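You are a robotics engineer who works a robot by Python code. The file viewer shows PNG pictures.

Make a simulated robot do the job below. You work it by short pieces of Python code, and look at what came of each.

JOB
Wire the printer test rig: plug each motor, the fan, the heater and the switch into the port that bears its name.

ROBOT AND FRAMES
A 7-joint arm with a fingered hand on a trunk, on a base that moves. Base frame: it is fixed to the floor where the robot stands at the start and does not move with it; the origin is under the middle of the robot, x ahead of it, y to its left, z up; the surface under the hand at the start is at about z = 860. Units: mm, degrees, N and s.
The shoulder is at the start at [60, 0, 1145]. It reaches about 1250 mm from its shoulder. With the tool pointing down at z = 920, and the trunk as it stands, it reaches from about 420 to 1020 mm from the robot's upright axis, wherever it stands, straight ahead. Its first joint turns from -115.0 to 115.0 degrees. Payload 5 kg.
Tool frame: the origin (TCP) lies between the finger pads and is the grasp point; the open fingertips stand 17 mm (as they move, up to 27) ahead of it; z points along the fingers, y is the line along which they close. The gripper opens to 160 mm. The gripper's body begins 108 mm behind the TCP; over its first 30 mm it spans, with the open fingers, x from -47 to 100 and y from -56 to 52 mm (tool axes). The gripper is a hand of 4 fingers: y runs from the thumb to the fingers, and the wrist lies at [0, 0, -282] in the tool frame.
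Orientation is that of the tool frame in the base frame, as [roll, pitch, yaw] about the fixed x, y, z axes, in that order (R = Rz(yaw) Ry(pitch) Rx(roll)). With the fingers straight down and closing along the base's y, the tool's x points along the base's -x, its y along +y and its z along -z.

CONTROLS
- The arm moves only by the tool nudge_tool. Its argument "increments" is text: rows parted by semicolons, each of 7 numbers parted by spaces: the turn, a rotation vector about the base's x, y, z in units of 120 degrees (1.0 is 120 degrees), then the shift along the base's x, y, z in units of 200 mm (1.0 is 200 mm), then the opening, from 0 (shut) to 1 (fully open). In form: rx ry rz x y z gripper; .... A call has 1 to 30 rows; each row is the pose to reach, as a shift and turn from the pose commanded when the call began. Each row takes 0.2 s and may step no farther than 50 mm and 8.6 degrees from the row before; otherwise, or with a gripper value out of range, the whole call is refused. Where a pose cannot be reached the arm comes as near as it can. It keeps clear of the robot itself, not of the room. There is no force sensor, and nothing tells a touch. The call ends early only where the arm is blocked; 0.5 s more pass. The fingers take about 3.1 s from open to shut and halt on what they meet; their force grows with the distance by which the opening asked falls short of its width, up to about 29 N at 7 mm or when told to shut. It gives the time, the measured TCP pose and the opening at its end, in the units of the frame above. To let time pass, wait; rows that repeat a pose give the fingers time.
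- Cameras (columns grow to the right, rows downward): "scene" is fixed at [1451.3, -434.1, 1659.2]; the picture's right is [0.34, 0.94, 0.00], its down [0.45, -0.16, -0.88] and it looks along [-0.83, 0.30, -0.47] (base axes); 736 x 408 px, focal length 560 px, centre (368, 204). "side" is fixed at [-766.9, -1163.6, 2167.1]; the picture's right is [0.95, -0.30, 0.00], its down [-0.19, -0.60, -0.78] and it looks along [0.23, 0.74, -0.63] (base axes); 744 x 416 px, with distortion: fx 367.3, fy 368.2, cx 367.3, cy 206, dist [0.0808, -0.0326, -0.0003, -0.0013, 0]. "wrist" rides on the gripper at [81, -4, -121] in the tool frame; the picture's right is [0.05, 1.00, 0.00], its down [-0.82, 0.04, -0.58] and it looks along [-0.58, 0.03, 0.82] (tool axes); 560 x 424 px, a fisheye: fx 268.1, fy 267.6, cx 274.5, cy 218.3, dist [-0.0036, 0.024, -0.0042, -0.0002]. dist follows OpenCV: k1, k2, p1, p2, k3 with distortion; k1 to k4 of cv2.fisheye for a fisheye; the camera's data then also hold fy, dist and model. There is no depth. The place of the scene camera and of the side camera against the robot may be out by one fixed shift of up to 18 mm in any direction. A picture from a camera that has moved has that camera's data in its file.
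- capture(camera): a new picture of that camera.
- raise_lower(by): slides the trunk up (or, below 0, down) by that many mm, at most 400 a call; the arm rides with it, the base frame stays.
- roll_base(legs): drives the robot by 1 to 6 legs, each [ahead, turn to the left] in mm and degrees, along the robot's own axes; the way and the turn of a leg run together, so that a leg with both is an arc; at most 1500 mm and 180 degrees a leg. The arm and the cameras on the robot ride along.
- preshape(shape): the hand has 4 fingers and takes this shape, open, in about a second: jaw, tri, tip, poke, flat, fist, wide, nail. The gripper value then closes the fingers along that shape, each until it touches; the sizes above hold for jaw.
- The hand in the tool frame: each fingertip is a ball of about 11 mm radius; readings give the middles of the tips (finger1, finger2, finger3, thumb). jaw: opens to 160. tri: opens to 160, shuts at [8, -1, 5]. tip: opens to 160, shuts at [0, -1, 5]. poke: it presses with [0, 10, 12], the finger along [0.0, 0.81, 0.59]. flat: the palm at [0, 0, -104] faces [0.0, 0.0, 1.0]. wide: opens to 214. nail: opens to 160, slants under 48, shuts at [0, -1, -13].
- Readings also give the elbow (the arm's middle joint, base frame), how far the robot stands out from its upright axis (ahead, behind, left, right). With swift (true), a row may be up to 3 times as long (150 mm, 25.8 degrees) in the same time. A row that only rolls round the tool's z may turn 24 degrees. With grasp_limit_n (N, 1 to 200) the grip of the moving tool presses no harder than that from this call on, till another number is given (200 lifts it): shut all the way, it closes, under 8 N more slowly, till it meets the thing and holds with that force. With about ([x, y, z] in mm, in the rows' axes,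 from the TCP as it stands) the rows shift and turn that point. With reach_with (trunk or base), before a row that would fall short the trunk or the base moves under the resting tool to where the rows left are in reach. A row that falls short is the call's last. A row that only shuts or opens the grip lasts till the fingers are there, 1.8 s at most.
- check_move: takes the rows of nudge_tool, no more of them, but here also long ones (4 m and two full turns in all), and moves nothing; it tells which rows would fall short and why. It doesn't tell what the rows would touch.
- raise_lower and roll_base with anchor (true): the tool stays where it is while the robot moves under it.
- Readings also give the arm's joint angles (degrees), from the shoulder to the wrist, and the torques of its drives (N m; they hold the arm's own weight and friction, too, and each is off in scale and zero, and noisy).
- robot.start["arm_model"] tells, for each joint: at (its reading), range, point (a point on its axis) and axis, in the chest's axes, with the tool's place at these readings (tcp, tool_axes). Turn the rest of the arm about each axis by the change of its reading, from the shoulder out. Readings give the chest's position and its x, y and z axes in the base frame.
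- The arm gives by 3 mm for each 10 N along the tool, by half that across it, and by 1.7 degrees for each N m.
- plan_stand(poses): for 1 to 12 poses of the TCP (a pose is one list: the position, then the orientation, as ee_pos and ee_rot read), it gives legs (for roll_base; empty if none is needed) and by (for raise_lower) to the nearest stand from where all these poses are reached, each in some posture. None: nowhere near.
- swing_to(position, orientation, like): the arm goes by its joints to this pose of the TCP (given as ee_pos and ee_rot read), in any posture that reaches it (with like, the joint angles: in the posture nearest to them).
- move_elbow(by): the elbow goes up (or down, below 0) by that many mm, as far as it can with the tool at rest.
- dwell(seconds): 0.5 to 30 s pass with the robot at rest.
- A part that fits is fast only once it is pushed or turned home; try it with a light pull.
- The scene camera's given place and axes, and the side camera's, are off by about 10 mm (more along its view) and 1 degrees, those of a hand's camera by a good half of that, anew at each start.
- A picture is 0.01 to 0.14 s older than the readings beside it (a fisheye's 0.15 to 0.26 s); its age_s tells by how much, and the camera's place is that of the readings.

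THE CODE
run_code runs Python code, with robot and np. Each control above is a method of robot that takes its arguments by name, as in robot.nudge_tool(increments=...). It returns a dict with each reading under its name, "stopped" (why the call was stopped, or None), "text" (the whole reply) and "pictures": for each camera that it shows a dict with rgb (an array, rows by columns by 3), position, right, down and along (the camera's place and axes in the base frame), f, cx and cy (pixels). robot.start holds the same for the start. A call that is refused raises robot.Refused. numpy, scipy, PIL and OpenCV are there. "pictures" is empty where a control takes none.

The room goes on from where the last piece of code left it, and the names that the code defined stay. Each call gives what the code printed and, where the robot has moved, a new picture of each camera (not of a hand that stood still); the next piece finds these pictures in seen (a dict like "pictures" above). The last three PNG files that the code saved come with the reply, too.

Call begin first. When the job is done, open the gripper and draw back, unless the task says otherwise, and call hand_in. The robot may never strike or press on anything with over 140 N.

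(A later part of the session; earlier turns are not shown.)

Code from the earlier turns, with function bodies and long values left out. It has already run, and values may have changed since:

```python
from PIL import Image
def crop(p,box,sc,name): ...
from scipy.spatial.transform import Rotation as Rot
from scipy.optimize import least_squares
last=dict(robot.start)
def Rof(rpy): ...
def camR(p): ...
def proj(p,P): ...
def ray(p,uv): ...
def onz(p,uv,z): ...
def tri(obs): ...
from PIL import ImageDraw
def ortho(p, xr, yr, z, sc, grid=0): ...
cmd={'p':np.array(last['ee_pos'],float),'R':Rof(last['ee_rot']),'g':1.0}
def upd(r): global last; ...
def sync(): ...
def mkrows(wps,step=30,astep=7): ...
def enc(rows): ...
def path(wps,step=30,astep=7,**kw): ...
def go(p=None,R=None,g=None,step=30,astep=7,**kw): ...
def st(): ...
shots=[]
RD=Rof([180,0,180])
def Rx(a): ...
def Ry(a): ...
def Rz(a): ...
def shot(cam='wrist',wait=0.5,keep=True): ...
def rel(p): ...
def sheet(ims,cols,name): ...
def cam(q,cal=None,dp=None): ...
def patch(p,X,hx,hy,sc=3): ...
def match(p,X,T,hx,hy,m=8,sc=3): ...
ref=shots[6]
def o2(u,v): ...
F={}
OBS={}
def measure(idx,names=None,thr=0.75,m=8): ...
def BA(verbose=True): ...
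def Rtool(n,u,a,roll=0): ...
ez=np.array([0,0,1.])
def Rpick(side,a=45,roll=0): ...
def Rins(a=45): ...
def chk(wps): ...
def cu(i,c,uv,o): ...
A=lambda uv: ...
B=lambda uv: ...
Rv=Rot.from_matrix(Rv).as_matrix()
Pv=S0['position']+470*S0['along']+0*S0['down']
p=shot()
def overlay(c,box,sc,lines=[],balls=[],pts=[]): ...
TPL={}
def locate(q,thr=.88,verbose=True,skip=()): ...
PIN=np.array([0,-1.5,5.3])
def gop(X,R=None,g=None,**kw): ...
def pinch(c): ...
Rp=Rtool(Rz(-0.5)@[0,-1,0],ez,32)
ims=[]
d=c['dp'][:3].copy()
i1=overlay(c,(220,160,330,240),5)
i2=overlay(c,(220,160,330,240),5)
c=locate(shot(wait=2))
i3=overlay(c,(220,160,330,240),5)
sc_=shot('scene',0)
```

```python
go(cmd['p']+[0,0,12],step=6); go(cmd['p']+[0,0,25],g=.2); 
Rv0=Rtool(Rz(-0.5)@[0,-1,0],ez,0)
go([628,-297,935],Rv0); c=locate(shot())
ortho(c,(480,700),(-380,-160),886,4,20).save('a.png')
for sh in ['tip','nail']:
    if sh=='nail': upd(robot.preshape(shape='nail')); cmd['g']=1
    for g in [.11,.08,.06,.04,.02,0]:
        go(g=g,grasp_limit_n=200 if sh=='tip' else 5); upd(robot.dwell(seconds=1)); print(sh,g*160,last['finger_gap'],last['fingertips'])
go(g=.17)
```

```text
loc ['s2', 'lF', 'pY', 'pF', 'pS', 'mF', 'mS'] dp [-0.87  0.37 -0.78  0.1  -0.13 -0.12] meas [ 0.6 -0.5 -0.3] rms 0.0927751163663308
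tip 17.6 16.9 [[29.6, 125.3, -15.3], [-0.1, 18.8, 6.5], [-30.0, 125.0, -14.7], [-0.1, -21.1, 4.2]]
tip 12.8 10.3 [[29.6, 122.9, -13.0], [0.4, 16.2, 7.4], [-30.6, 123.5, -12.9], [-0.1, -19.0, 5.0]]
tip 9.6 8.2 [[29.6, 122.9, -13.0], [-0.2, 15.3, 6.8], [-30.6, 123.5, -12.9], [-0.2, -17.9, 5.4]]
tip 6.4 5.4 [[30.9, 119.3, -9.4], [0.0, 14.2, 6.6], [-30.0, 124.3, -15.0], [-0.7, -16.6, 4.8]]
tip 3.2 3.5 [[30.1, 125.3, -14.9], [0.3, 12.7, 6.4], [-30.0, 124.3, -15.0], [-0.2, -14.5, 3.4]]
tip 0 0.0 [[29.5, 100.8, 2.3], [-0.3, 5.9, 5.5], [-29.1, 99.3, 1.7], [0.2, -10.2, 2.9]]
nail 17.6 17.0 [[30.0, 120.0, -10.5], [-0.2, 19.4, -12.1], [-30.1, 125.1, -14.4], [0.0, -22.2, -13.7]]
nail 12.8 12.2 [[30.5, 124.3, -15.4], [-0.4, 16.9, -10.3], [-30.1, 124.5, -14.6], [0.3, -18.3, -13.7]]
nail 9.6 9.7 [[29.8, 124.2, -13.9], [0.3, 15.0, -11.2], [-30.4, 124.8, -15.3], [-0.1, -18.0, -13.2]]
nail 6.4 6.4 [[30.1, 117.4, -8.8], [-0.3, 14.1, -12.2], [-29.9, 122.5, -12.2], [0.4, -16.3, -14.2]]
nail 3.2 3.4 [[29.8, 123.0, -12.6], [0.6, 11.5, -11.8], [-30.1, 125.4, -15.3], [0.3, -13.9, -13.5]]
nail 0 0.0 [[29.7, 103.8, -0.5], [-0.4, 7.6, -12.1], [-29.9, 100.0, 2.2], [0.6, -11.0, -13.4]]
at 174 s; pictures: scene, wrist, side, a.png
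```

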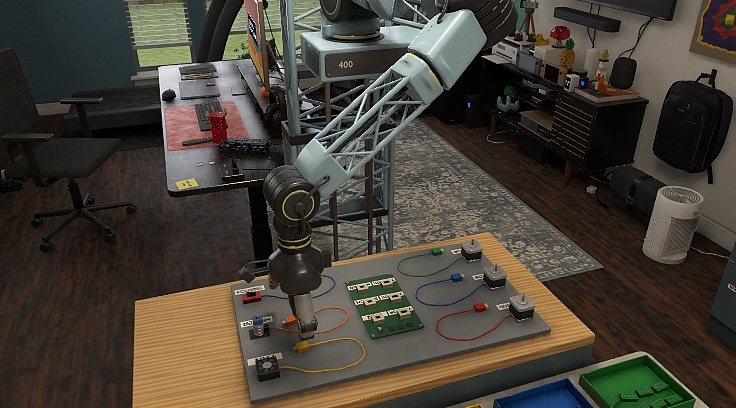

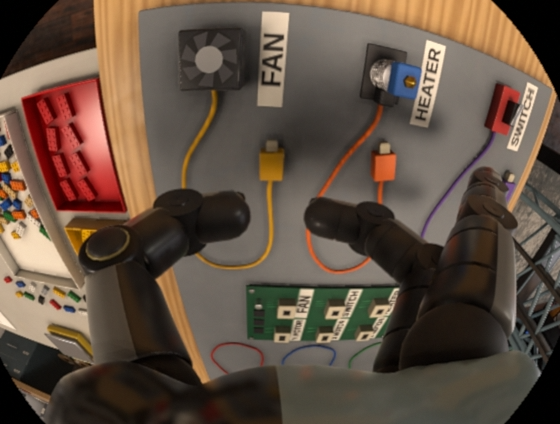

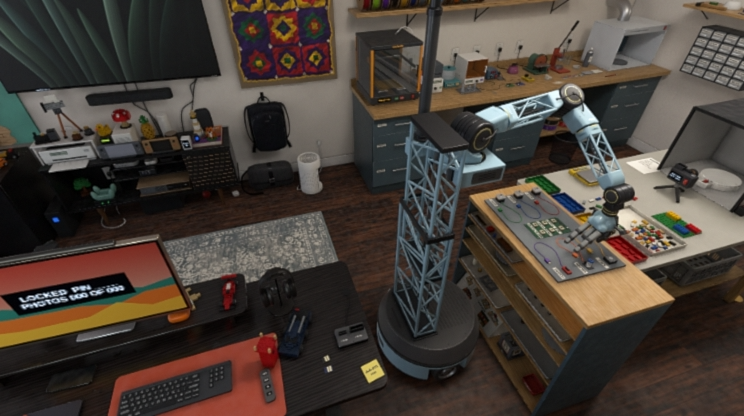

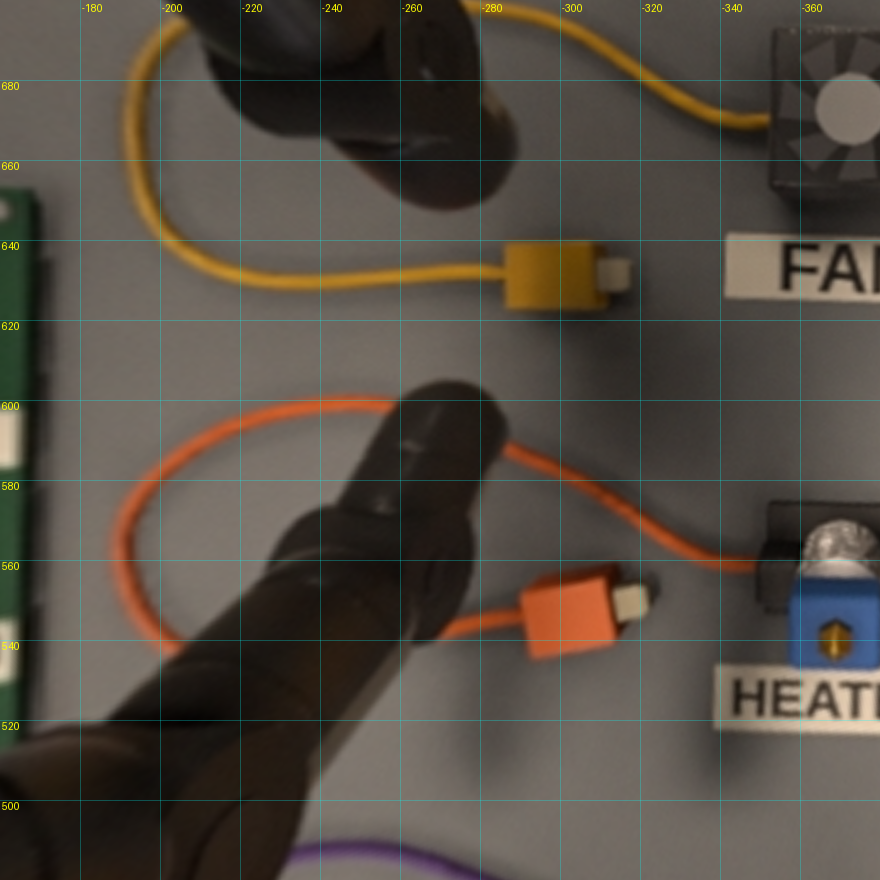

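```python
from scipy.ndimage import map_coordinates
DIM=dict(L=11,W=8.5,H=5.5,NL=8,NWm=6.25,NWs=4.25,NH=2.9)
def boxes(kind,D=None):
    D=D or DIM; nw=D['NWm'] if kind=='m' else D['NWs']
    return [(np.array([-D['L'],-D['W'],-D['H']]),np.array([D['L'],D['W'],D['H']])),(np.array([D['L'],-nw,-D['NH']]),np.array([D['L']+D['NL'],nw,D['NH']]))]
def box_edges(lo,hi):
    E=[]
    for ax in range(3):
        b,c_=[k for k in range(3) if k!=ax]
        for sb in (0,1):
            for sc in (0,1):
                A=np.zeros(3);A[b]=(lo,hi)[sb][b];A[c_]=(lo,hi)[sc][c_];B=A.copy();A[ax]=lo[ax];B[ax]=hi[ax]
                n1=np.zeros(3);n1[b]=2*sb-1;n2=np.zeros(3);n2[c_]=2*sc-1;E.append((A,B,n1,n2))
    return E
def hitbox(P,C,lo,hi):
    d=C-P
    with np.errstate(divide='ignore',invalid='ignore'):
        t1=(lo+.05-P)/d;t2=(hi-.05-P)/d
    tn=np.nanmax(np.minimum(t1,t2));tf=np.nanmin(np.maximum(t1,t2)); return tf>max(tn,1e-4) and tn<1
def hitball(P,C,B,r):
    d=C-P;t=np.clip((B-P)@d/(d@d),0,1); return np.linalg.norm(P+t*d-B)<r
def samples(c,X,R,kind,balls=(),D=None,zmin=None):
    C=(c['position']-X)@R; bx=boxes(kind,D); S=[]
    for bi,(lo,hi) in enumerate(bx):
        for ei,(A,B,n1,n2) in enumerate(box_edges(lo,hi)):
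            v=C-(A+B)/2; v/=np.linalg.norm(v); f1,f2=n1@v,n2@v
            if f1<=0 and f2<=0: continue
            sil=(f1>0)!=(f2>0)
            if not sil and min(f1,f2)<.25: continue
            if bi==1 and abs(A[0]-lo[0])<1e-6 and abs(B[0]-lo[0])<1e-6: continue
            Ln=np.linalg.norm(B-A)
            for t in np.linspace(1.5/Ln,1-1.5/Ln,max(2,int(Ln/1.2))):
                P=A+(B-A)*t
                if hitbox(P,C,*bx[1-bi]): continue
                if bi==0 and abs(P[0]-lo[0])<1e-6 and abs(P[1])<3: continue
                Pw=X+R@P
                if zmin is not None and Pw[2]<zmin: continue
                if any(hitball(Pw,c['position'],b,r) for b,r in balls): continue
                S.append((bi,ei,t,sil))
    return S
def spts(S,X,R,kind,D=None,dt=0):
    E=[box_edges(*b) for b in boxes(kind,D)]
    return X+np.array([E[bi][ei][0]+(E[bi][ei][1]-E[bi][ei][0])*(t+dt) for bi,ei,t,_ in S])@R.T
def search(c,S,X,R,kind,rng,D=None):
    uv=proj(c,spts(S,X,R,kind,D)); tg=proj(c,spts(S,X,R,kind,D,.01))-uv; tg/=np.linalg.norm(tg,axis=1)[:,None]; nr=np.stack([-tg[:,1],tg[:,0]],1)
    ss=np.arange(-rng-.75,rng+.751,.25); im=c['rgb'].astype(float); prof=0
    for o in (-.7,0,.7):
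        Q=uv[:,None]+nr[:,None]*ss[None,:,None]+tg[:,None]*o
        prof=prof+np.stack([map_coordinates(im[...,k],[Q[...,1],Q[...,0]],order=3,prefilter=True,mode='nearest') for k in range(3)],-1)/3
    g=np.linalg.norm(prof[:,6:]-prof[:,:-6],axis=-1); s2=ss[3:-3]; k=(g*np.exp(-(s2/(1.5*rng))**2/2)).argmax(1); out=[];w=[]
    for i,j in enumerate(k):
        while 0<j<len(s2)-1 and g[i,j+1]>g[i,j]: j+=1
        while 0<j<len(s2)-1 and g[i,j-1]>g[i,j]: j-=1
        if j in(0,len(s2)-1): out.append(0);w.append(0);continue
        dd=.5*(g[i,j-1]-g[i,j+1])/(g[i,j-1]-2*g[i,j]+g[i,j+1]-1e-9); out.append(s2[j]+dd*.25); w.append(min(1,g[i,j]/25))
    return uv+nr*np.array(out)[:,None],nr,np.array(w)
def fitplug(cs,X,R,kind,sig=(5,5,5,10,10,10),balls=None,rngs=(4,3,2,1.5),dims=(),zmin=None,verbose=True):
    X0=np.array(X,float);R0=R.copy();x=np.zeros(6+len(dims));sig=np.array(list(sig)+[1]*len(dims),float)
    def un(x):
        D=dict(DIM)
        for k,n in enumerate(dims): D[n]+=x[6+k]
        return X0+R0@x[:3],R0@Rot.from_rotvec(np.radians(x[3:6])).as_matrix(),D
    for rng in rngs:
        X,R,D=un(x);M=[]
        for k,c in enumerate(cs):
            S=samples(c,X,R,kind,balls[k] if balls else (),D,zmin); M.append((c,S,*search(c,S,X,R,kind,rng,D)))
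        def res(x):
            X,R,D=un(x); return np.concatenate([x/sig]+[((proj(c,spts(S,X,R,kind,D))-T)*nr).sum(1)*w/.35 for c,S,T,nr,w in M])
        sol=least_squares(res,x,loss='cauchy'); x=sol.x
    X,R,D=un(x)
    if verbose: print('fit',X,'d',x,'sd',np.sqrt(np.diag(np.linalg.pinv(sol.jac.T@sol.jac)))[:6],'med',np.median(np.abs(sol.fun[len(x):]))*.35,len(sol.fun)-len(x))
    return (X,R,D) if dims else (X,R)
def wire(c,X,R,kind,col=(0,255,255,200)):
    C=(c['position']-X)@R;L=[]
    for lo,hi in boxes(kind):
        for A,B,n1,n2 in box_edges(lo,hi):
            v=C-(A+B)/2
            if n1@v>0 or n2@v>0: L.append((np.array([X+R@A,X+R@B]),col))
    return L
def view(c,X,R=None,kind=None,hw=35,hh=30,sc=8,extra=[],**kw):
    u,v=np.round(proj(c,X)).astype(int); return overlay(c,(u-hw,v-hh,u+hw,v+hh),sc,lines=(wire(c,X,R,kind) if R is not None else [])+extra,**kw)
Xb,Rb,Db=fitplug([cam(shots[i]) for i in (9,13,12,2)],[524.4,96.2,880.5],Rz(89),'m',dims=('L','W','H','NL','NWm','NH')); print(Db)
Xo,Ro,Do=fitplug([cam(shots[i]) for i in (17,15,16,3)],[514.1,-294.9,880.5],Rz(-90),'s',dims=('L','W','H','NL','NWs','NH')); print(Do)
sheet([view(cam(shots[i]),Xb,Rb,'m') for i in (9,13,2)]+[view(cam(shots[i]),Xo,Ro,'s') for i in (17,15,3)],3,'a.png')
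```

```text
fit [525.03  97.   879.37] d [ 0.82 -0.62 -1.13 -2.62 -1.16 -0.45 -0.45 -0.69  0.43 -0.36 -0.38  0.23] sd [0.05 0.05 0.15 0.63 0.54 0.24] med 0.19590008227657185 436
{'L': np.float64(10.55168906337919), 'W': np.float64(7.80582596449116), 'H': np.float64(5.932631758496887), 'NL': np.float64(7.636663056260413), 'NWm': np.float64(5.8740417712440305), 'NWs': 4.25, 'NH': np.float64(3.134703685709792)}
fit [ 514.36 -295.46  880.77] d [ 0.56  0.26  0.27  2.76 -0.2  -1.55 -0.67 -0.39  0.41 -0.25 -0.49  0.49] sd [0.05 0.04 0.12 0.65 0.6  0.25] med 0.22876226620167817 404
{'L': np.float64(10.32572132357685), 'W': np.float64(8.114445046717702), 'H': np.float64(5.91040756728662), 'NL': np.float64(7.745709166047732), 'NWm': 6.25, 'NWs': np.float64(3.7569745151178893), 'NH': np.float64(3.394263883347705)}
at 174 s; pictures: a.png
```

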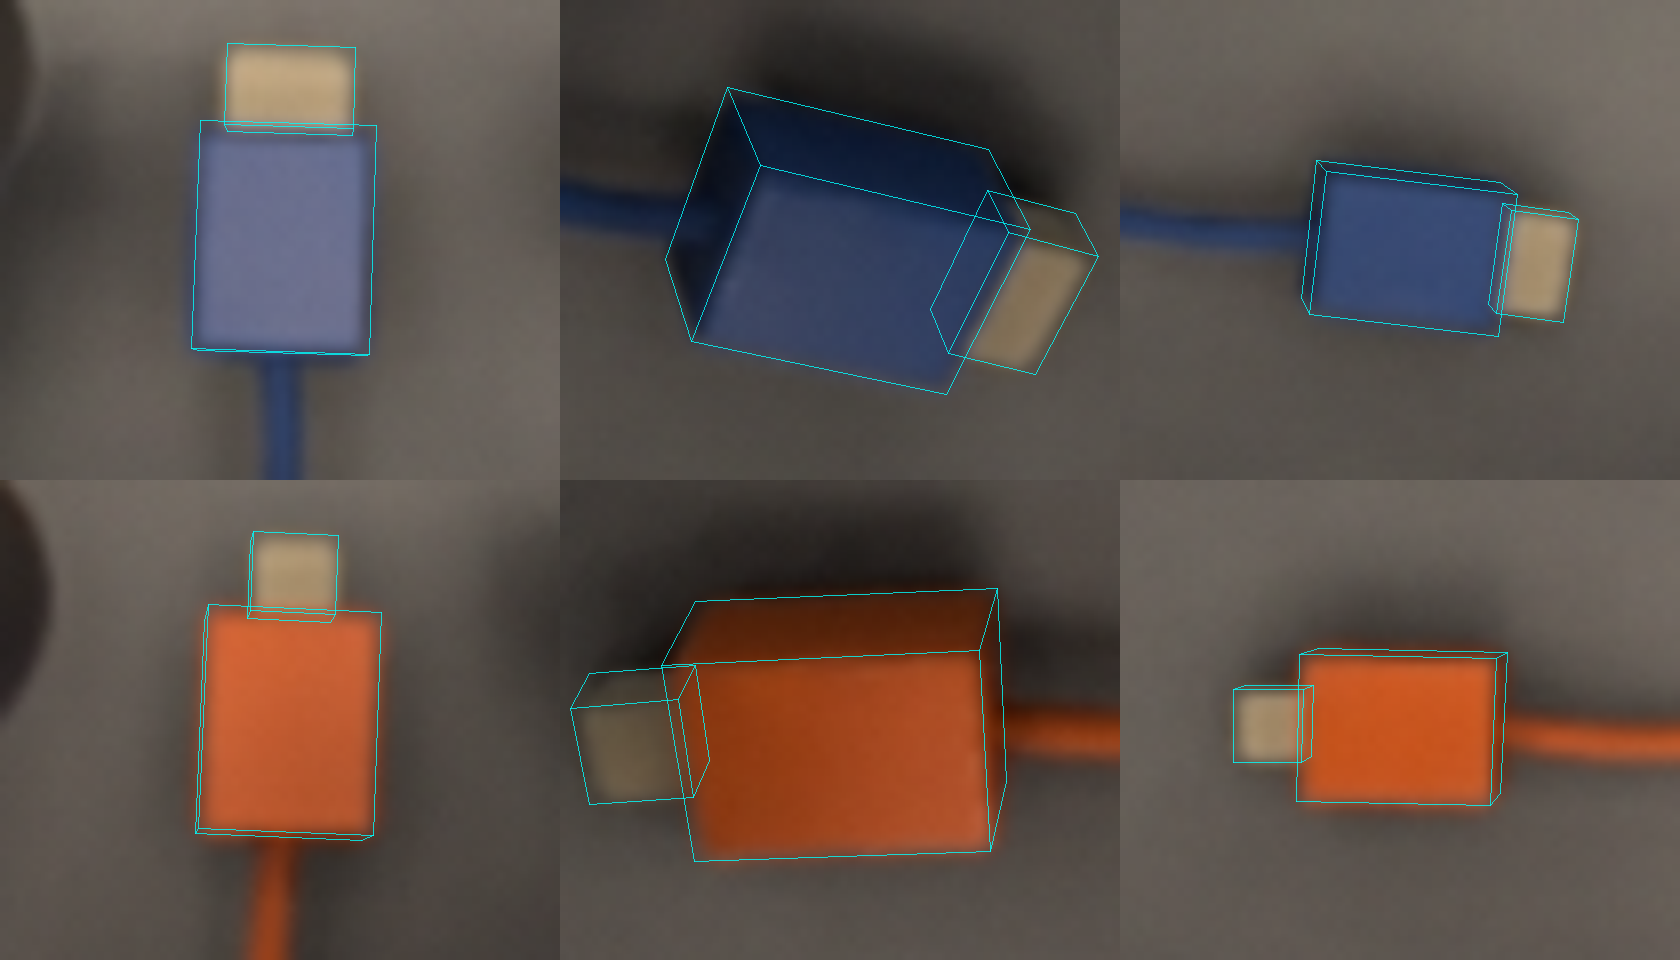

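```python
DIM.update(L=10.5,W=8.0,H=6.0,NL=7.8,NWm=5.95,NWs=3.9,NH=3.2)
ZP=875.0
upd(robot.preshape(shape='tip')); cmd['g']=1; go(g=.18,grasp_limit_n=200)
Rp=Rtool([0,-1,0],ez,32); gop([631,-297,915],Rp); c=locate(shot())
Xy,Ry_=fitplug([c],[631,-297.5,881],Rz(-90),'s',sig=(5,5,.2,.5,.5,10)); print(Ry_[:,0])
def tipballs(c,pad=1.5):
    t=np.array(c['tips']); return [(c['P']+c['R']@t[1],10.5+pad),(c['P']+c['R']@t[3],12+pad)]
i0=view(c,Xy,Ry_,'s')
Rp=Rtool(Ry_[:,0]*[1,1,0]/np.linalg.norm(Ry_[:2,0]),ez,32)
d=c['dp'][:3]*[1,1,0]
T=Xy-1*Ry_[:,0]-d
gop([T[0],T[1],893],Rp,step=8); gop([T[0],T[1],888.8],Rp,step=2); c=locate(shot()); print(pinch(c)); i1=view(c,Xy,Ry_,'s')
go(g=.06,grasp_limit_n=8); c=locate(shot(wait=1)); print(c['gap'],c['tips'],pinch(c)); i2=view(c,Xy,Ry_,'s')
go(cmd['p']+[0,0,4],step=2); c=locate(shot()); print(c['gap'],c['tips']); i3=view(c,Xy+[0,0,3.3],Ry_,'s')
c=locate(shot(wait=3)); print(c['gap'],c['tips']); i4=view(c,Xy+[0,0,3.3],Ry_,'s')
sc_=shot('scene',0)
sheet([i0,i1,i2,i3,i4,Image.fromarray(sc_['rgb']).crop((275,325,331,373)).resize((560,480),Image.BICUBIC)],3,'a.png')
```

```text
loc ['mH', 'mF'] dp [-0.64  0.23 -0.32  0.01  0.02  0.04] meas [-1.2  -0.41  1.41] rms 0.020917508430381277
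fit [ 631.02 -297.01  885.38] d [-0.49  0.02  4.38  0.02  0.09  0.66] sd [0.08 0.06 0.68 0.5  0.51 0.27] med 0.08820020304246196 73
[ 0.01 -1.   -0.  ]
loc ['mF'] dp [-0.25 -0.7   0.27 -0.01  0.   -0.01] meas [ 1.68 -0.55  2.01] rms 0.007324768486264691
[ 631.4  -296.94  889.07]
loc ['mF'] dp [-2.32 -0.29  0.13 -0.01  0.01 -0.03] meas [-0.02  0.35  2.51] rms 0.010267492767676124
15.1 [[30.1, 99.1, 2.3], [0.7, 15.1, 5.0], [-30.2, 110.1, -2.0], [0.1, -19.4, 3.5]] [ 629.33 -296.53  888.93]
loc ['mF'] dp [-1.1  -0.67  0.26 -0.01  0.01 -0.02] meas [-0.52  1.25  2.81] rms 0.010520255357473259
10.3 [[29.8, 104.6, 0.6], [0.1, 10.8, 5.0], [-29.9, 106.4, -0.6], [-0.1, -15.0, 3.2]]
loc ['mF'] dp [-0.29 -0.45  0.19 -0.01  0.   -0.01] meas [1.08 0.85 1.21] rms 0.005850523728776453
10.2 [[30.7, 109.5, -3.3], [0.7, 10.9, 5.0], [-29.7, 108.5, -2.9], [-0.5, -16.3, 2.6]]
at 189 s; pictures: scene, wrist, side, a.png
```

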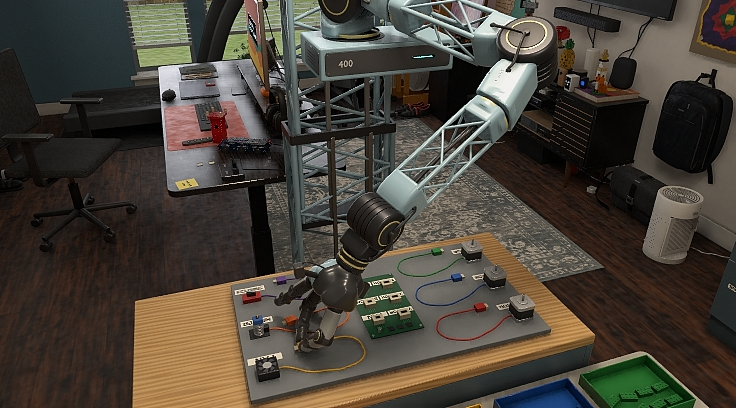

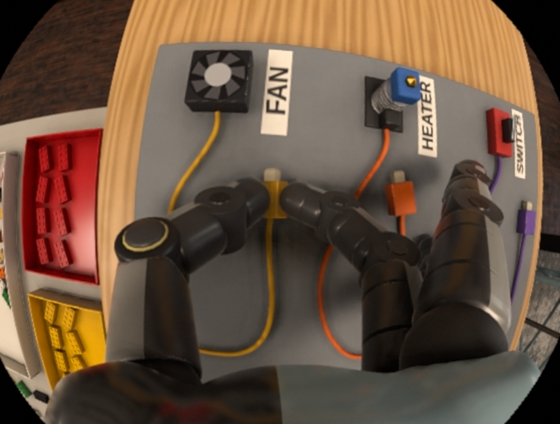

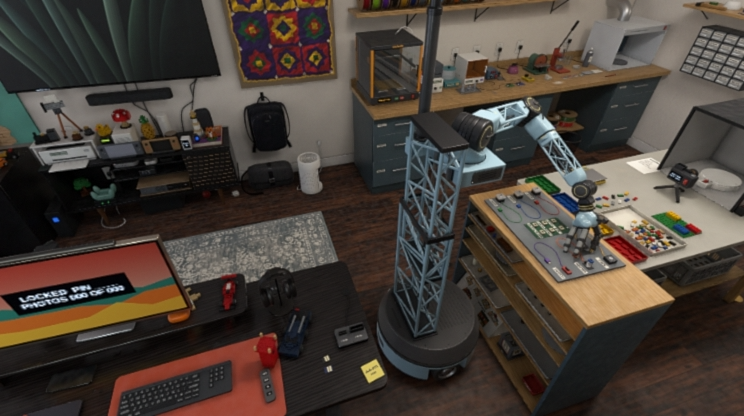

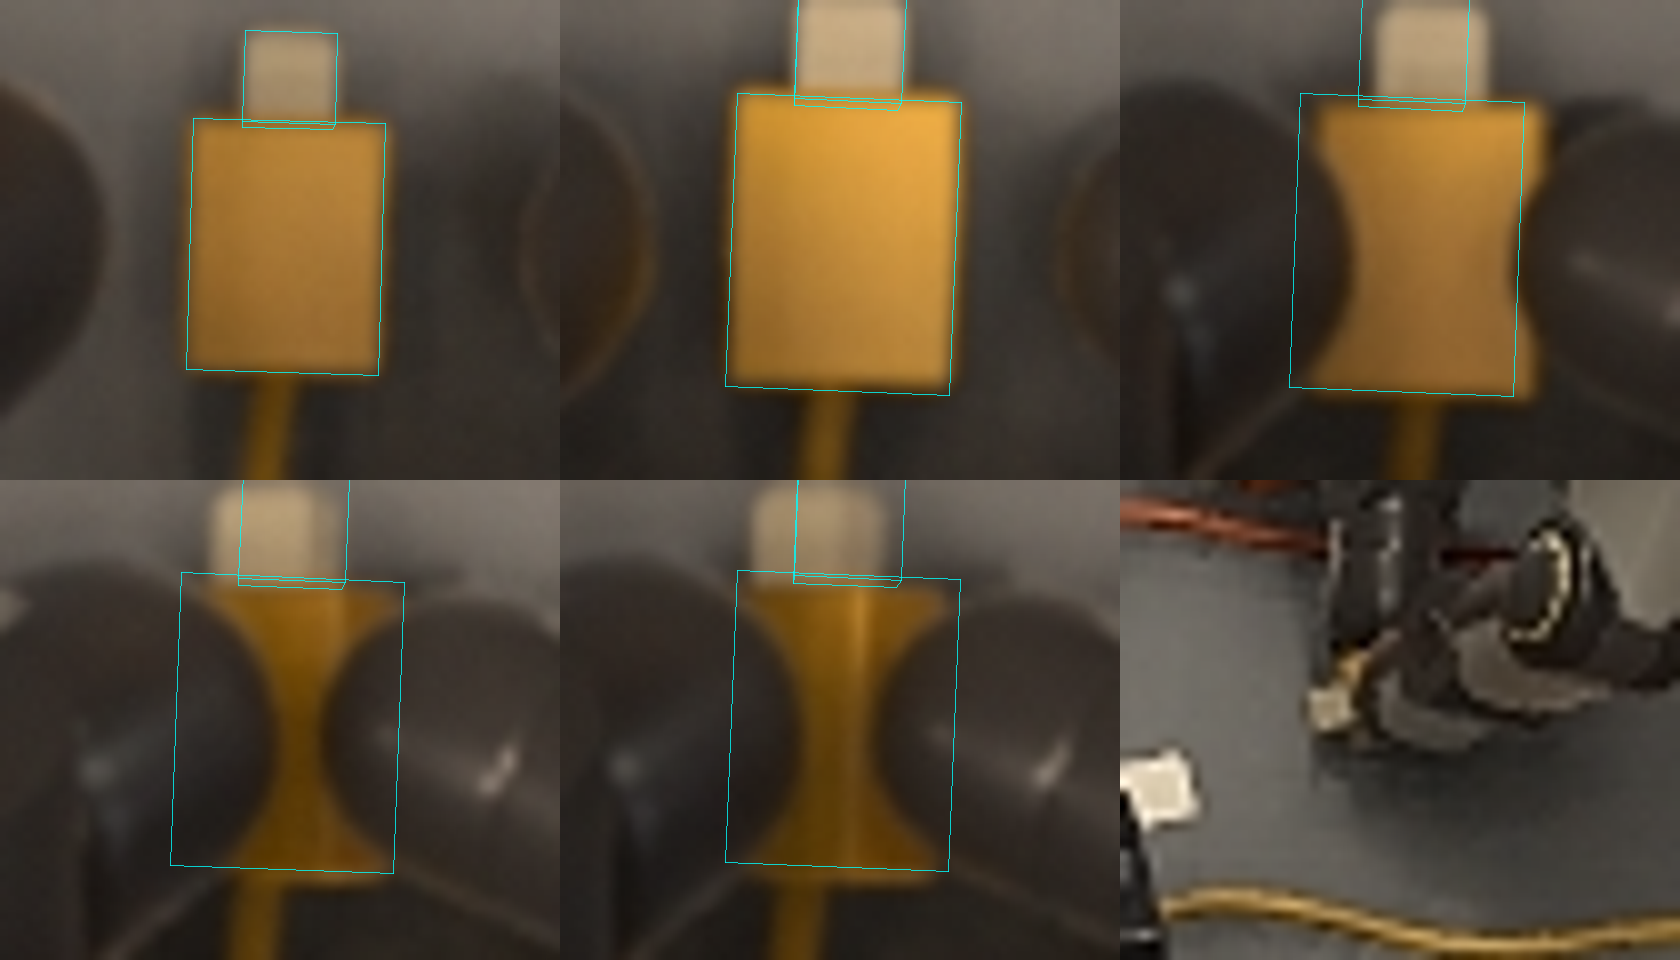

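```python
go(g=.18); go(cmd['p']+[0,0,30],step=10)
_fp=fitplug
def fitplug(cs,X,R,kind,sig=(5,5,5,10,10,10),balls=None,rngs=(4,3,2,1.5),dims=(),zmin=None,verbose=True):
    X0=np.array(X,float);R0=R.copy();x=np.zeros(6+len(dims));sig=np.array(list(sig)+[1]*len(dims),float)
    def un(x):
        D=dict(DIM)
        for k,n in enumerate(dims): D[n]+=x[6+k]
        return X0+R0@x[:3],R0@Rot.from_rotvec(np.radians(x[3:6])).as_matrix(),D
    for rng in rngs:
        X,R,D=un(x);M=[]
        for k,c in enumerate(cs):
            S=samples(c,X,R,kind,balls[k] if balls else (),D,zmin); M.append((c,S,*search(c,S,X,R,kind,rng,D)))
        def res(x):
            X,R,D=un(x); e=np.concatenate([((proj(c,spts(S,X,R,kind,D))-T)*nr).sum(1)*w/.4 for c,S,T,nr,w in M])
            return np.concatenate([x/sig,.5*np.sign(e)*np.sqrt(np.log1p(e*e))])
        sol=least_squares(res,x); x=sol.x
    X,R,D=un(x)
    if verbose: print('fit',X,'d',x,'sd',np.sqrt(np.diag(np.linalg.pinv(sol.jac.T@sol.jac)))[:6],'med',np.median(np.abs(sol.fun[len(x):]))*.8,len(sol.fun)-len(x))
    return (X,R,D) if dims else (X,R)
go([631,-297,935],Rv0); upd(robot.preshape(shape='nail')); cmd['g']=1; go(g=.17,grasp_limit_n=200)
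go([631,-297,905]); c=locate(shot(wait=1)); print(c['tips'])
Xy,Ry_=fitplug([c],[631,-297.5,881],Rz(-90),'s',sig=(5,5,.1,.3,.3,10),rngs=(6,4,2,1.5),balls=[tipballs(c)]); print(Ry_[:,0])
view(c,Xy,Ry_,'s',hw=70,hh=50).save('a.png')
```

```text
loc ['s2', 'lF', 'pF', 'pS', 'mF'] dp [-0.76  0.21  0.91  0.02 -0.08  0.03] meas [-0.5  0.   1.6] rms 0.06609829168056874
[[30.3, 122.4, -13.3], [0.3, 23.9, -11.7], [-29.6, 122.4, -11.5], [-0.3, -25.5, -13.7]]
fit [ 628.89 -297.17  881.01] d [-0.33 -2.11  0.01  0.01  0.   -0.09] sd [0.15 0.12 0.1  0.3  0.3  0.64] med 0.17352820989718806 109
[-0. -1. -0.]
at 199 s; pictures: scene, wrist, side, a.png
```

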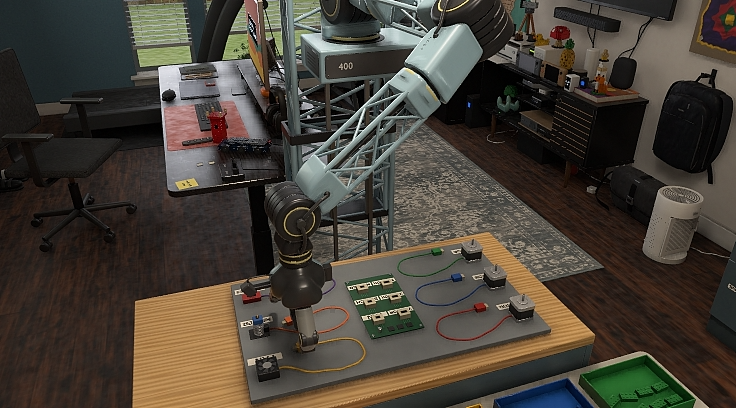

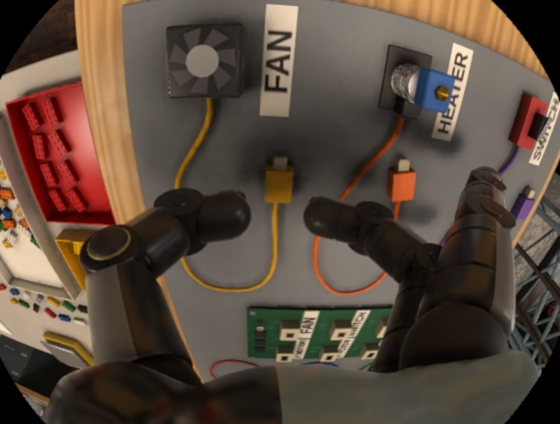

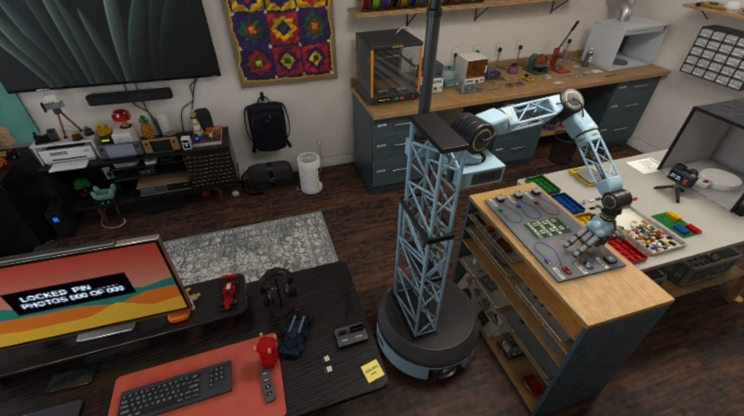

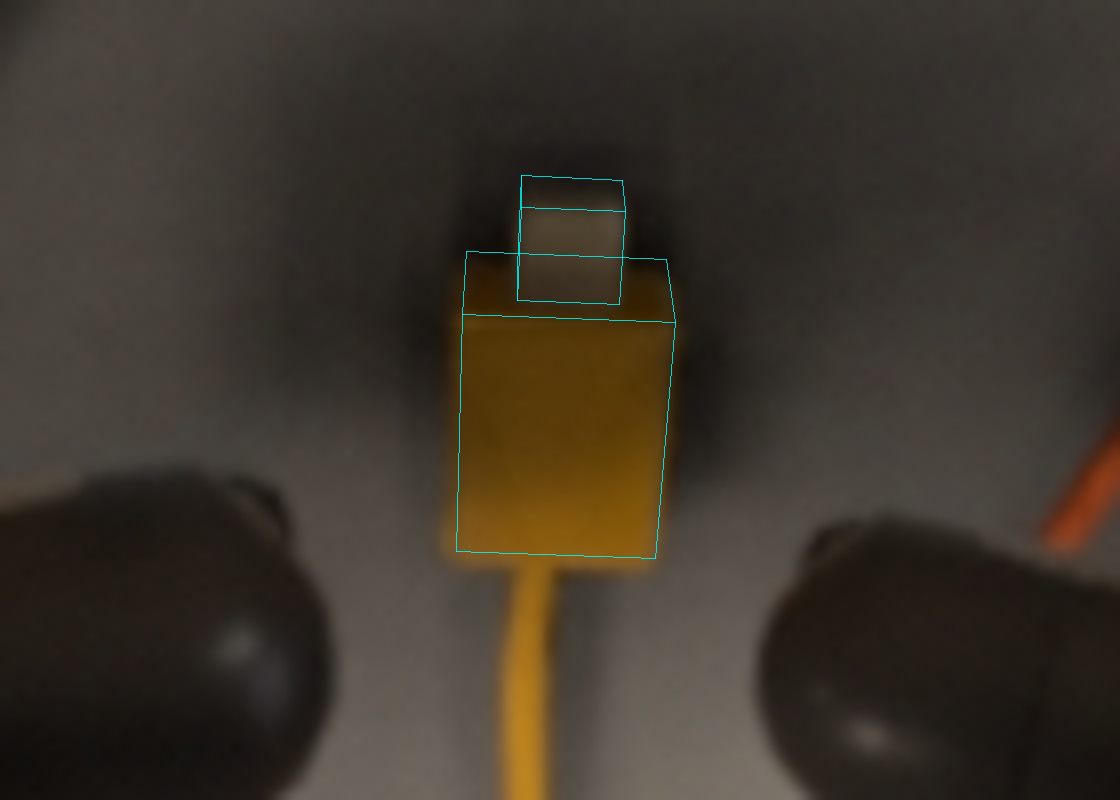

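```python
PINN=np.array([0,-1.0,0])
d=c['dp'][:3]*[1,1,0]; T=Xy-0.5*Ry_[:,0]-d-Rv0@PINN
for z in [882,877,875,874,873.2]:
    go([T[0],T[1],z],Rv0,step=8); c=locate(shot(),verbose=False); print(z,c['P'],c['tp'][2],last['joint torques'])
i1=view(c,Xy,Ry_,'s')
go(g=.06,grasp_limit_n=5); c=locate(shot(wait=1)); print(c['gap'],c['tips'],c['P']); i2=view(c,Xy,Ry_,'s')
go(cmd['p']+[0,0,8],step=4); c=locate(shot()); print(c['gap'],c['tips']); i3=view(c,Xy+[0,0,7],Ry_,'s')
go(cmd['p']+[0,0,10],step=5); c=locate(shot(wait=3)); print(c['gap'],c['tips']); i4=view(c,Xy+[0,0,17],Ry_,'s')
sc_=shot('scene',0)
sheet([i1,i2,i3,i4,Image.fromarray(sc_['rgb']).crop((275,315,331,363)).resize((560,480),Image.BICUBIC)],3,'a.png')
```

```text
882 [ 627.54 -296.84  882.33] 883.6 [-0.65, -41.41, -14.5, 0.98, -0.19, -0.1, 0.4]
877 [ 627.6  -297.15  877.09] 877.2 [0.41, -40.41, -15.87, 1.27, -0.22, 0.01, 0.34]
875 [ 627.78 -296.93  875.59] 875.4 [0.29, -40.69, -15.02, 1.06, -0.34, -0.04, 0.61]
874 [ 628.18 -297.41  874.53] 874.0 [-0.18, -39.49, -14.64, 0.31, -0.33, -0.01, 0.46]
873.2 [ 628.02 -296.77  873.47] 873.9 [-0.22, -40.79, -13.9, 1.58, -0.23, -0.06, 0.38]
loc ['s2', 'lF'] dp [-1.14 -0.66  1.74  0.15  0.22  0.02] meas [-0.95 -0.12  2.7 ] rms 0.23806771675740315
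13.6 [[29.9, 114.4, -6.4], [0.1, 15.5, -11.0], [-29.3, 113.1, -5.9], [-0.3, -20.5, -14.1]] [ 627.51 -297.54  874.94]
loc ['s2'] dp [-1.27  0.48  0.88  0.04 -0.01  0.05] meas [-0.45 -0.72  1.  ] rms 0.01668263505691285
13.4 [[30.4, 106.8, -0.7], [0.5, 14.9, -11.7], [-30.6, 103.5, 1.0], [-0.6, -20.5, -13.9]]
loc ['s2', 'lF', 'pF', 'mF'] dp [-0.2   0.42  0.44  0.05  0.04  0.06] meas [ 0.55 -0.12  0.3 ] rms 0.027924780260056254
13.4 [[30.8, 104.7, -0.4], [0.5, 14.9, -11.7], [-30.8, 100.0, 2.5], [-0.6, -20.5, -13.9]]
at 212 s; pictures: scene, wrist, side, a.png
```

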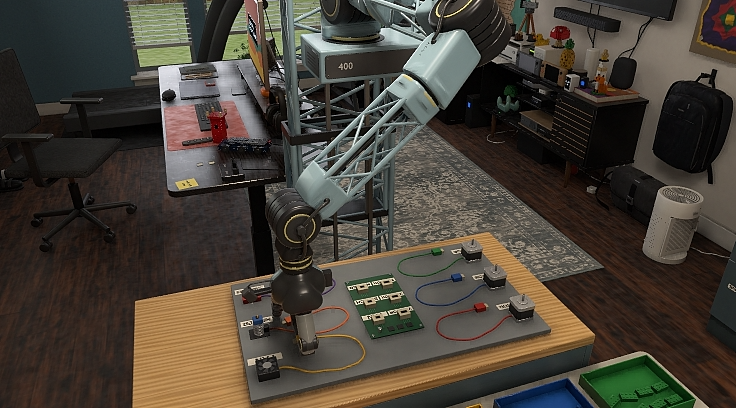

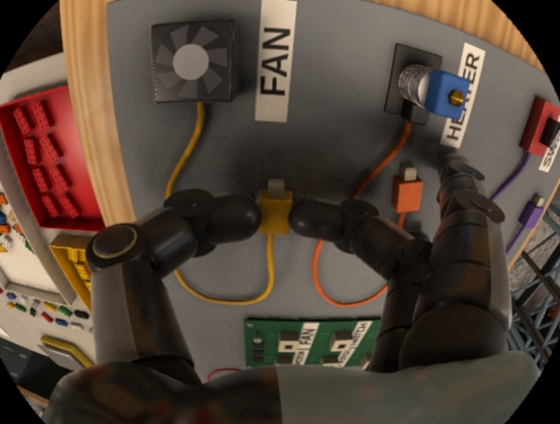

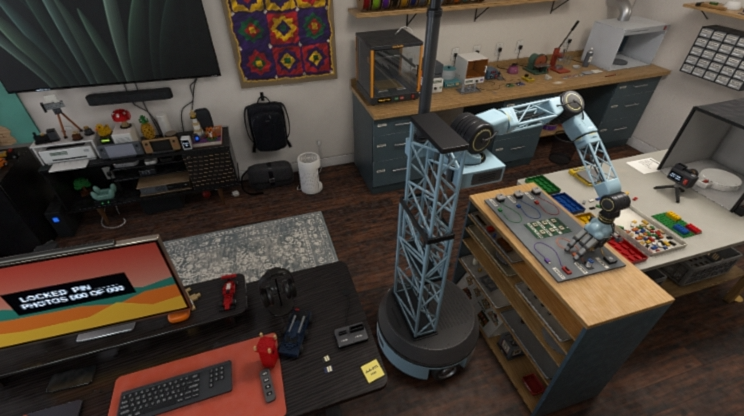

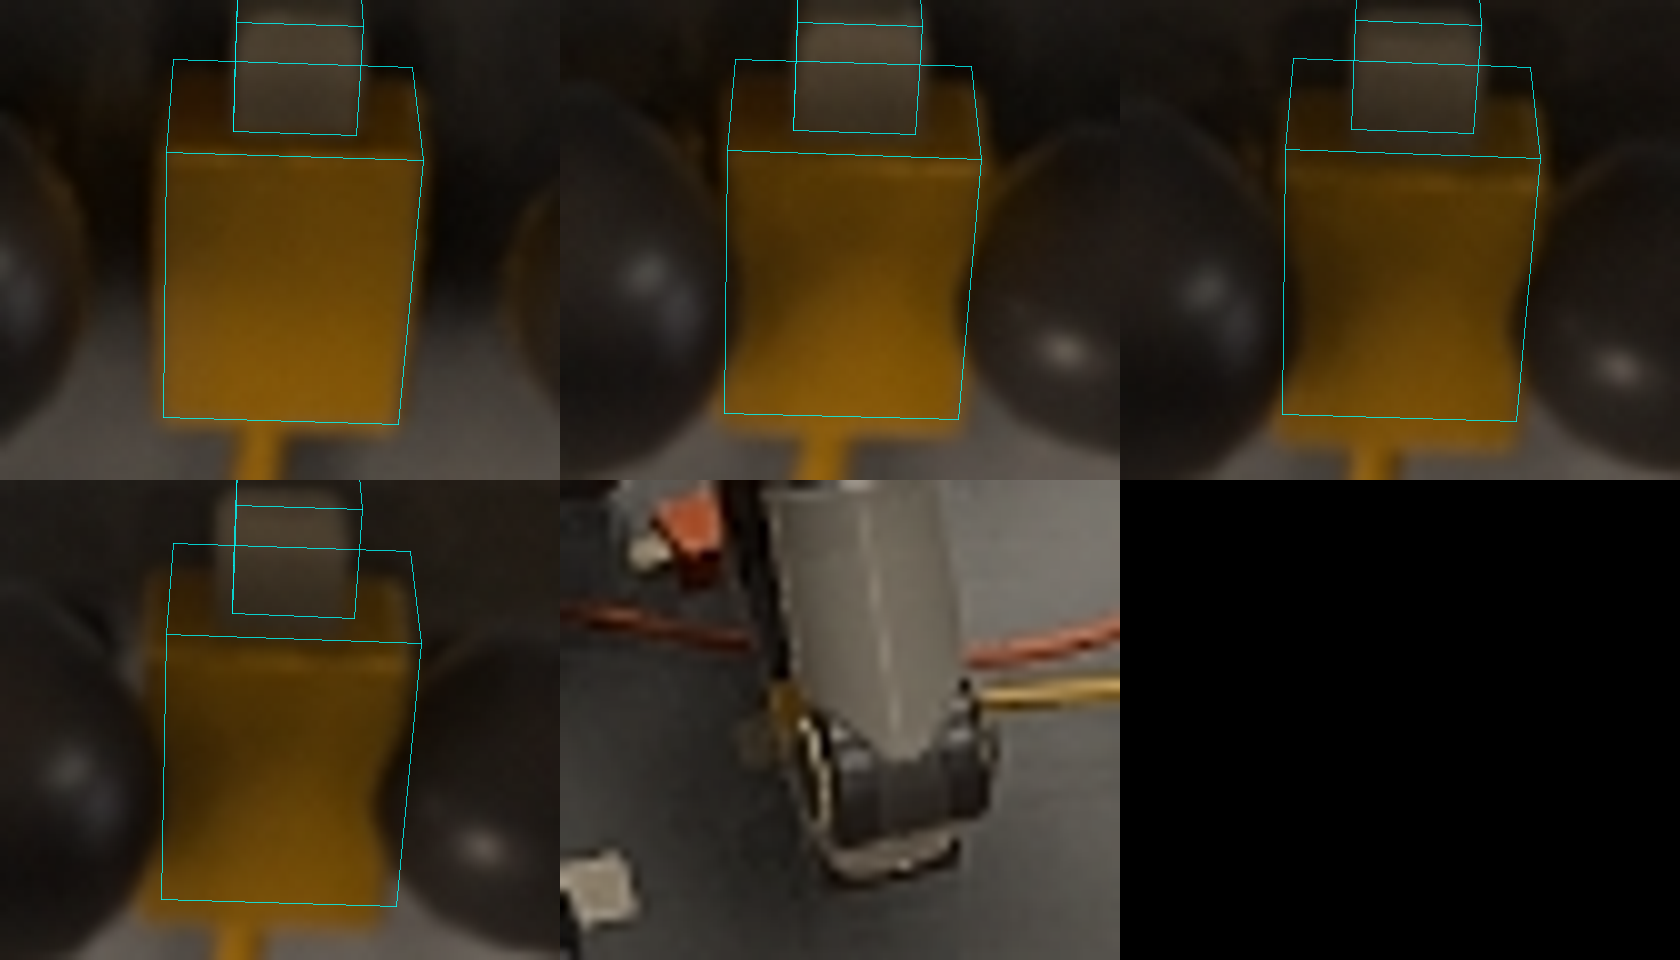

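```python
PORT={k:F['p'+k]['X'].copy() for k in 'YFXSZH'}
def Rflat(yaw,a=0,roll=0): return Rtool(Rz(yaw)@[1,0,0],ez,a,roll)
go(cmd['p']+[0,0,28],step=8)
z=cmd['p'][2]
path([([620,-245,z],Rflat(-130),None),([612,-195,z],Rflat(-180),None),([608,-155,z],Rflat(-225),None),([608.5,-130,z],Rflat(-271.45),None)],step=10,astep=6); st()
c=locate(shot()); print(c['gap'],c['tips'])
Xh=c['P']+c['R']@[0,-1.5,-7]; Rh=Rz(88.55)
Xh,Rh=fitplug([c],Xh,Rh,'s',sig=(2,2,1,5,5,5),balls=[tipballs(c)]); print((Xh-c['P'])@c['R'])
view(c,Xh,Rh,'s',hw=80,hh=70,sc=6).save('a.png')
```

```text
t 220.5 pos [609.8, -129.6, 919.8] rot [-179.9, 0.1, 88.4] err [1.3 0.4 0.6] [-0.1   0.1  -0.15] gap 13.4 q [-24.8, 77.4, -45.4, 110.6, -86.8, -44.2, 99.5]
loc ['s1', 'lX', 'lZ', 'pY', 'pX', 'pZ', 'pH'] dp [-0.67 -0.01 -0.3   0.09  0.01 -0.03] meas [1.5 0.2 0.6] rms 0.06671583597879223
13.4 [[30.8, 104.7, -0.4], [0.5, 14.9, -11.7], [-30.8, 100.0, 2.5], [-0.6, -20.5, -13.9]]
fit [ 606.15 -131.02  925.51] d [-1.04  0.16 -0.39  0.2   1.34  0.83] sd [0.55 0.29 0.74 1.83 1.12 1.24] med 0.1608701758287536 77
[-1.04 -1.66 -6.61]
at 221 s; pictures: scene, wrist, side, a.png
```

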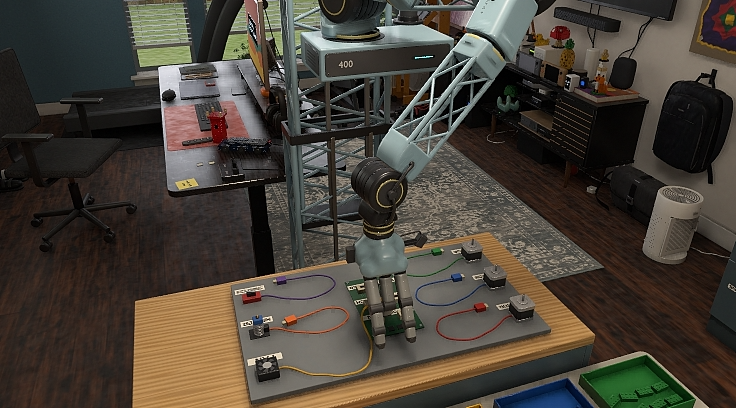

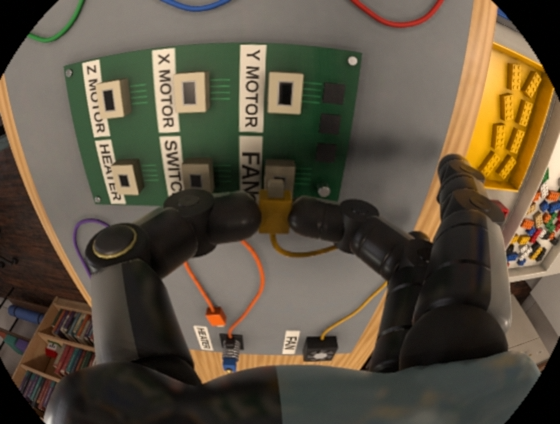

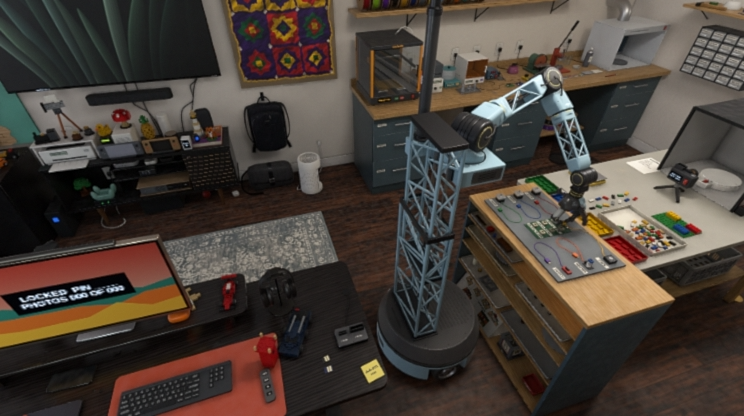

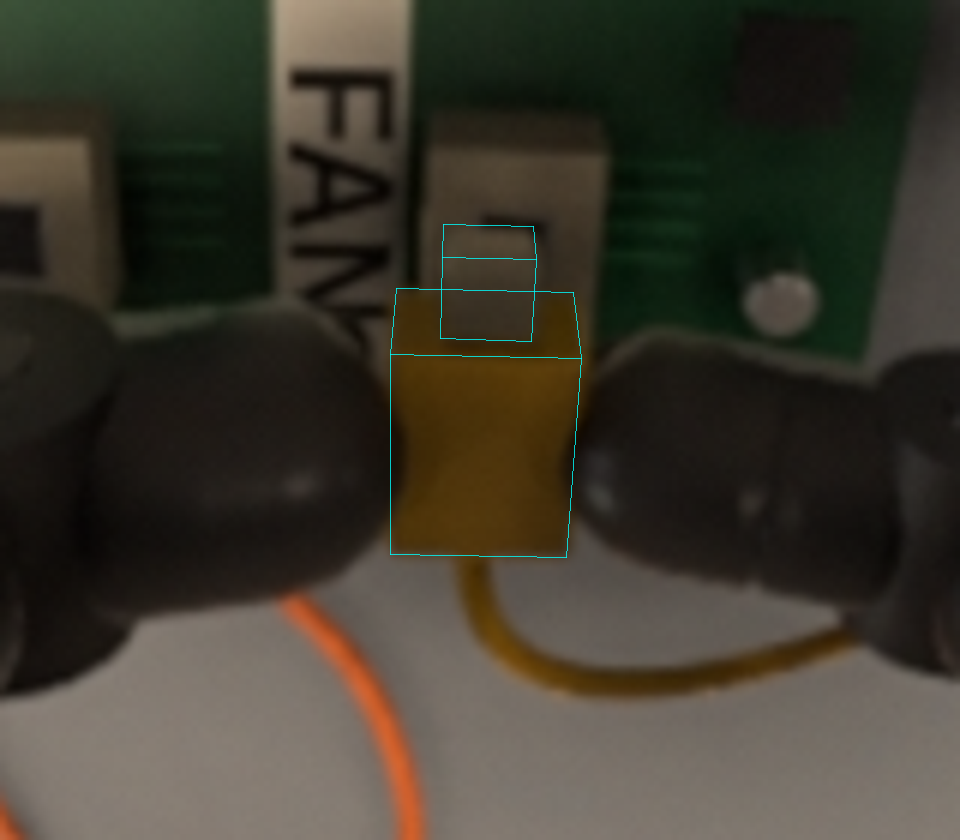

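```python
uv=proj(cam(shots[6]),onz(ref,proj(ref,o2(586,166)),885)); uvc=proj(ref,o2(586,166))
F['cap']=dict(uv=uvc,ref=6,hx=6,hy=6,X=onz(cam(shots[6]),uvc,892)); measure(range(20),names=['cap'],thr=.8)
print('cap',tri([(cam(shots[i]),OBS[i,'cap']) for i in range(20) if (i,'cap') in OBS])[0]); F.pop('cap'); OBS={k:v for k,v in OBS.items() if k[1]!='cap'}
d=PORT['F']+[0,0.5,6]-Xh
go(cmd['p']+[d[0],d[1],d[2]+6],step=6); c1=locate(shot()); i1=view(c1,PORT['F']+[0,.5,12],Rh,'s',hw=56,hh=48,sc=5)
go(cmd['p']+[0,0,-6],step=2); c2=locate(shot()); i2=view(c2,PORT['F']+[0,.5,6],Rh,'s',hw=56,hh=48,sc=5); print(c2['P'],c2['tips'])
go(g=.125); c3=locate(shot(wait=1.5)); i3=view(c3,PORT['F']+[0,.5,6],Rh,'s',hw=56,hh=48,sc=5); print(c3['gap'])
sheet([i1,i2,i3],3,'a.png')
```

```text
cap [ 640.76 -137.9   889.75]
loc ['s1', 'lX', 'pY', 'pX', 'pZ', 'pH'] dp [ 0.09 -0.19  0.21  0.1   0.    0.  ] meas [ 0.73 -0.85  0.38] rms 0.07635475767878223
loc ['s1', 'lX', 'pY', 'pX', 'pZ', 'pH'] dp [-0.45 -0.13 -0.12  0.13 -0.02  0.02] meas [0.53 0.35 0.18] rms 0.08527680533242939
[ 611.42 -129.48  892.4 ] [[30.8, 104.7, -0.4], [0.5, 14.9, -11.7], [-30.8, 100.0, 2.5], [-0.6, -20.5, -13.9]]
loc ['s1', 'lX', 'pY', 'pX', 'pZ', 'pH'] dp [-0.45 -0.12 -0.06  0.13 -0.03  0.02] meas [0.43 0.25 0.18] rms 0.08878992146900598
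18.9
at 227 s; pictures: scene, wrist, side, a.png
```

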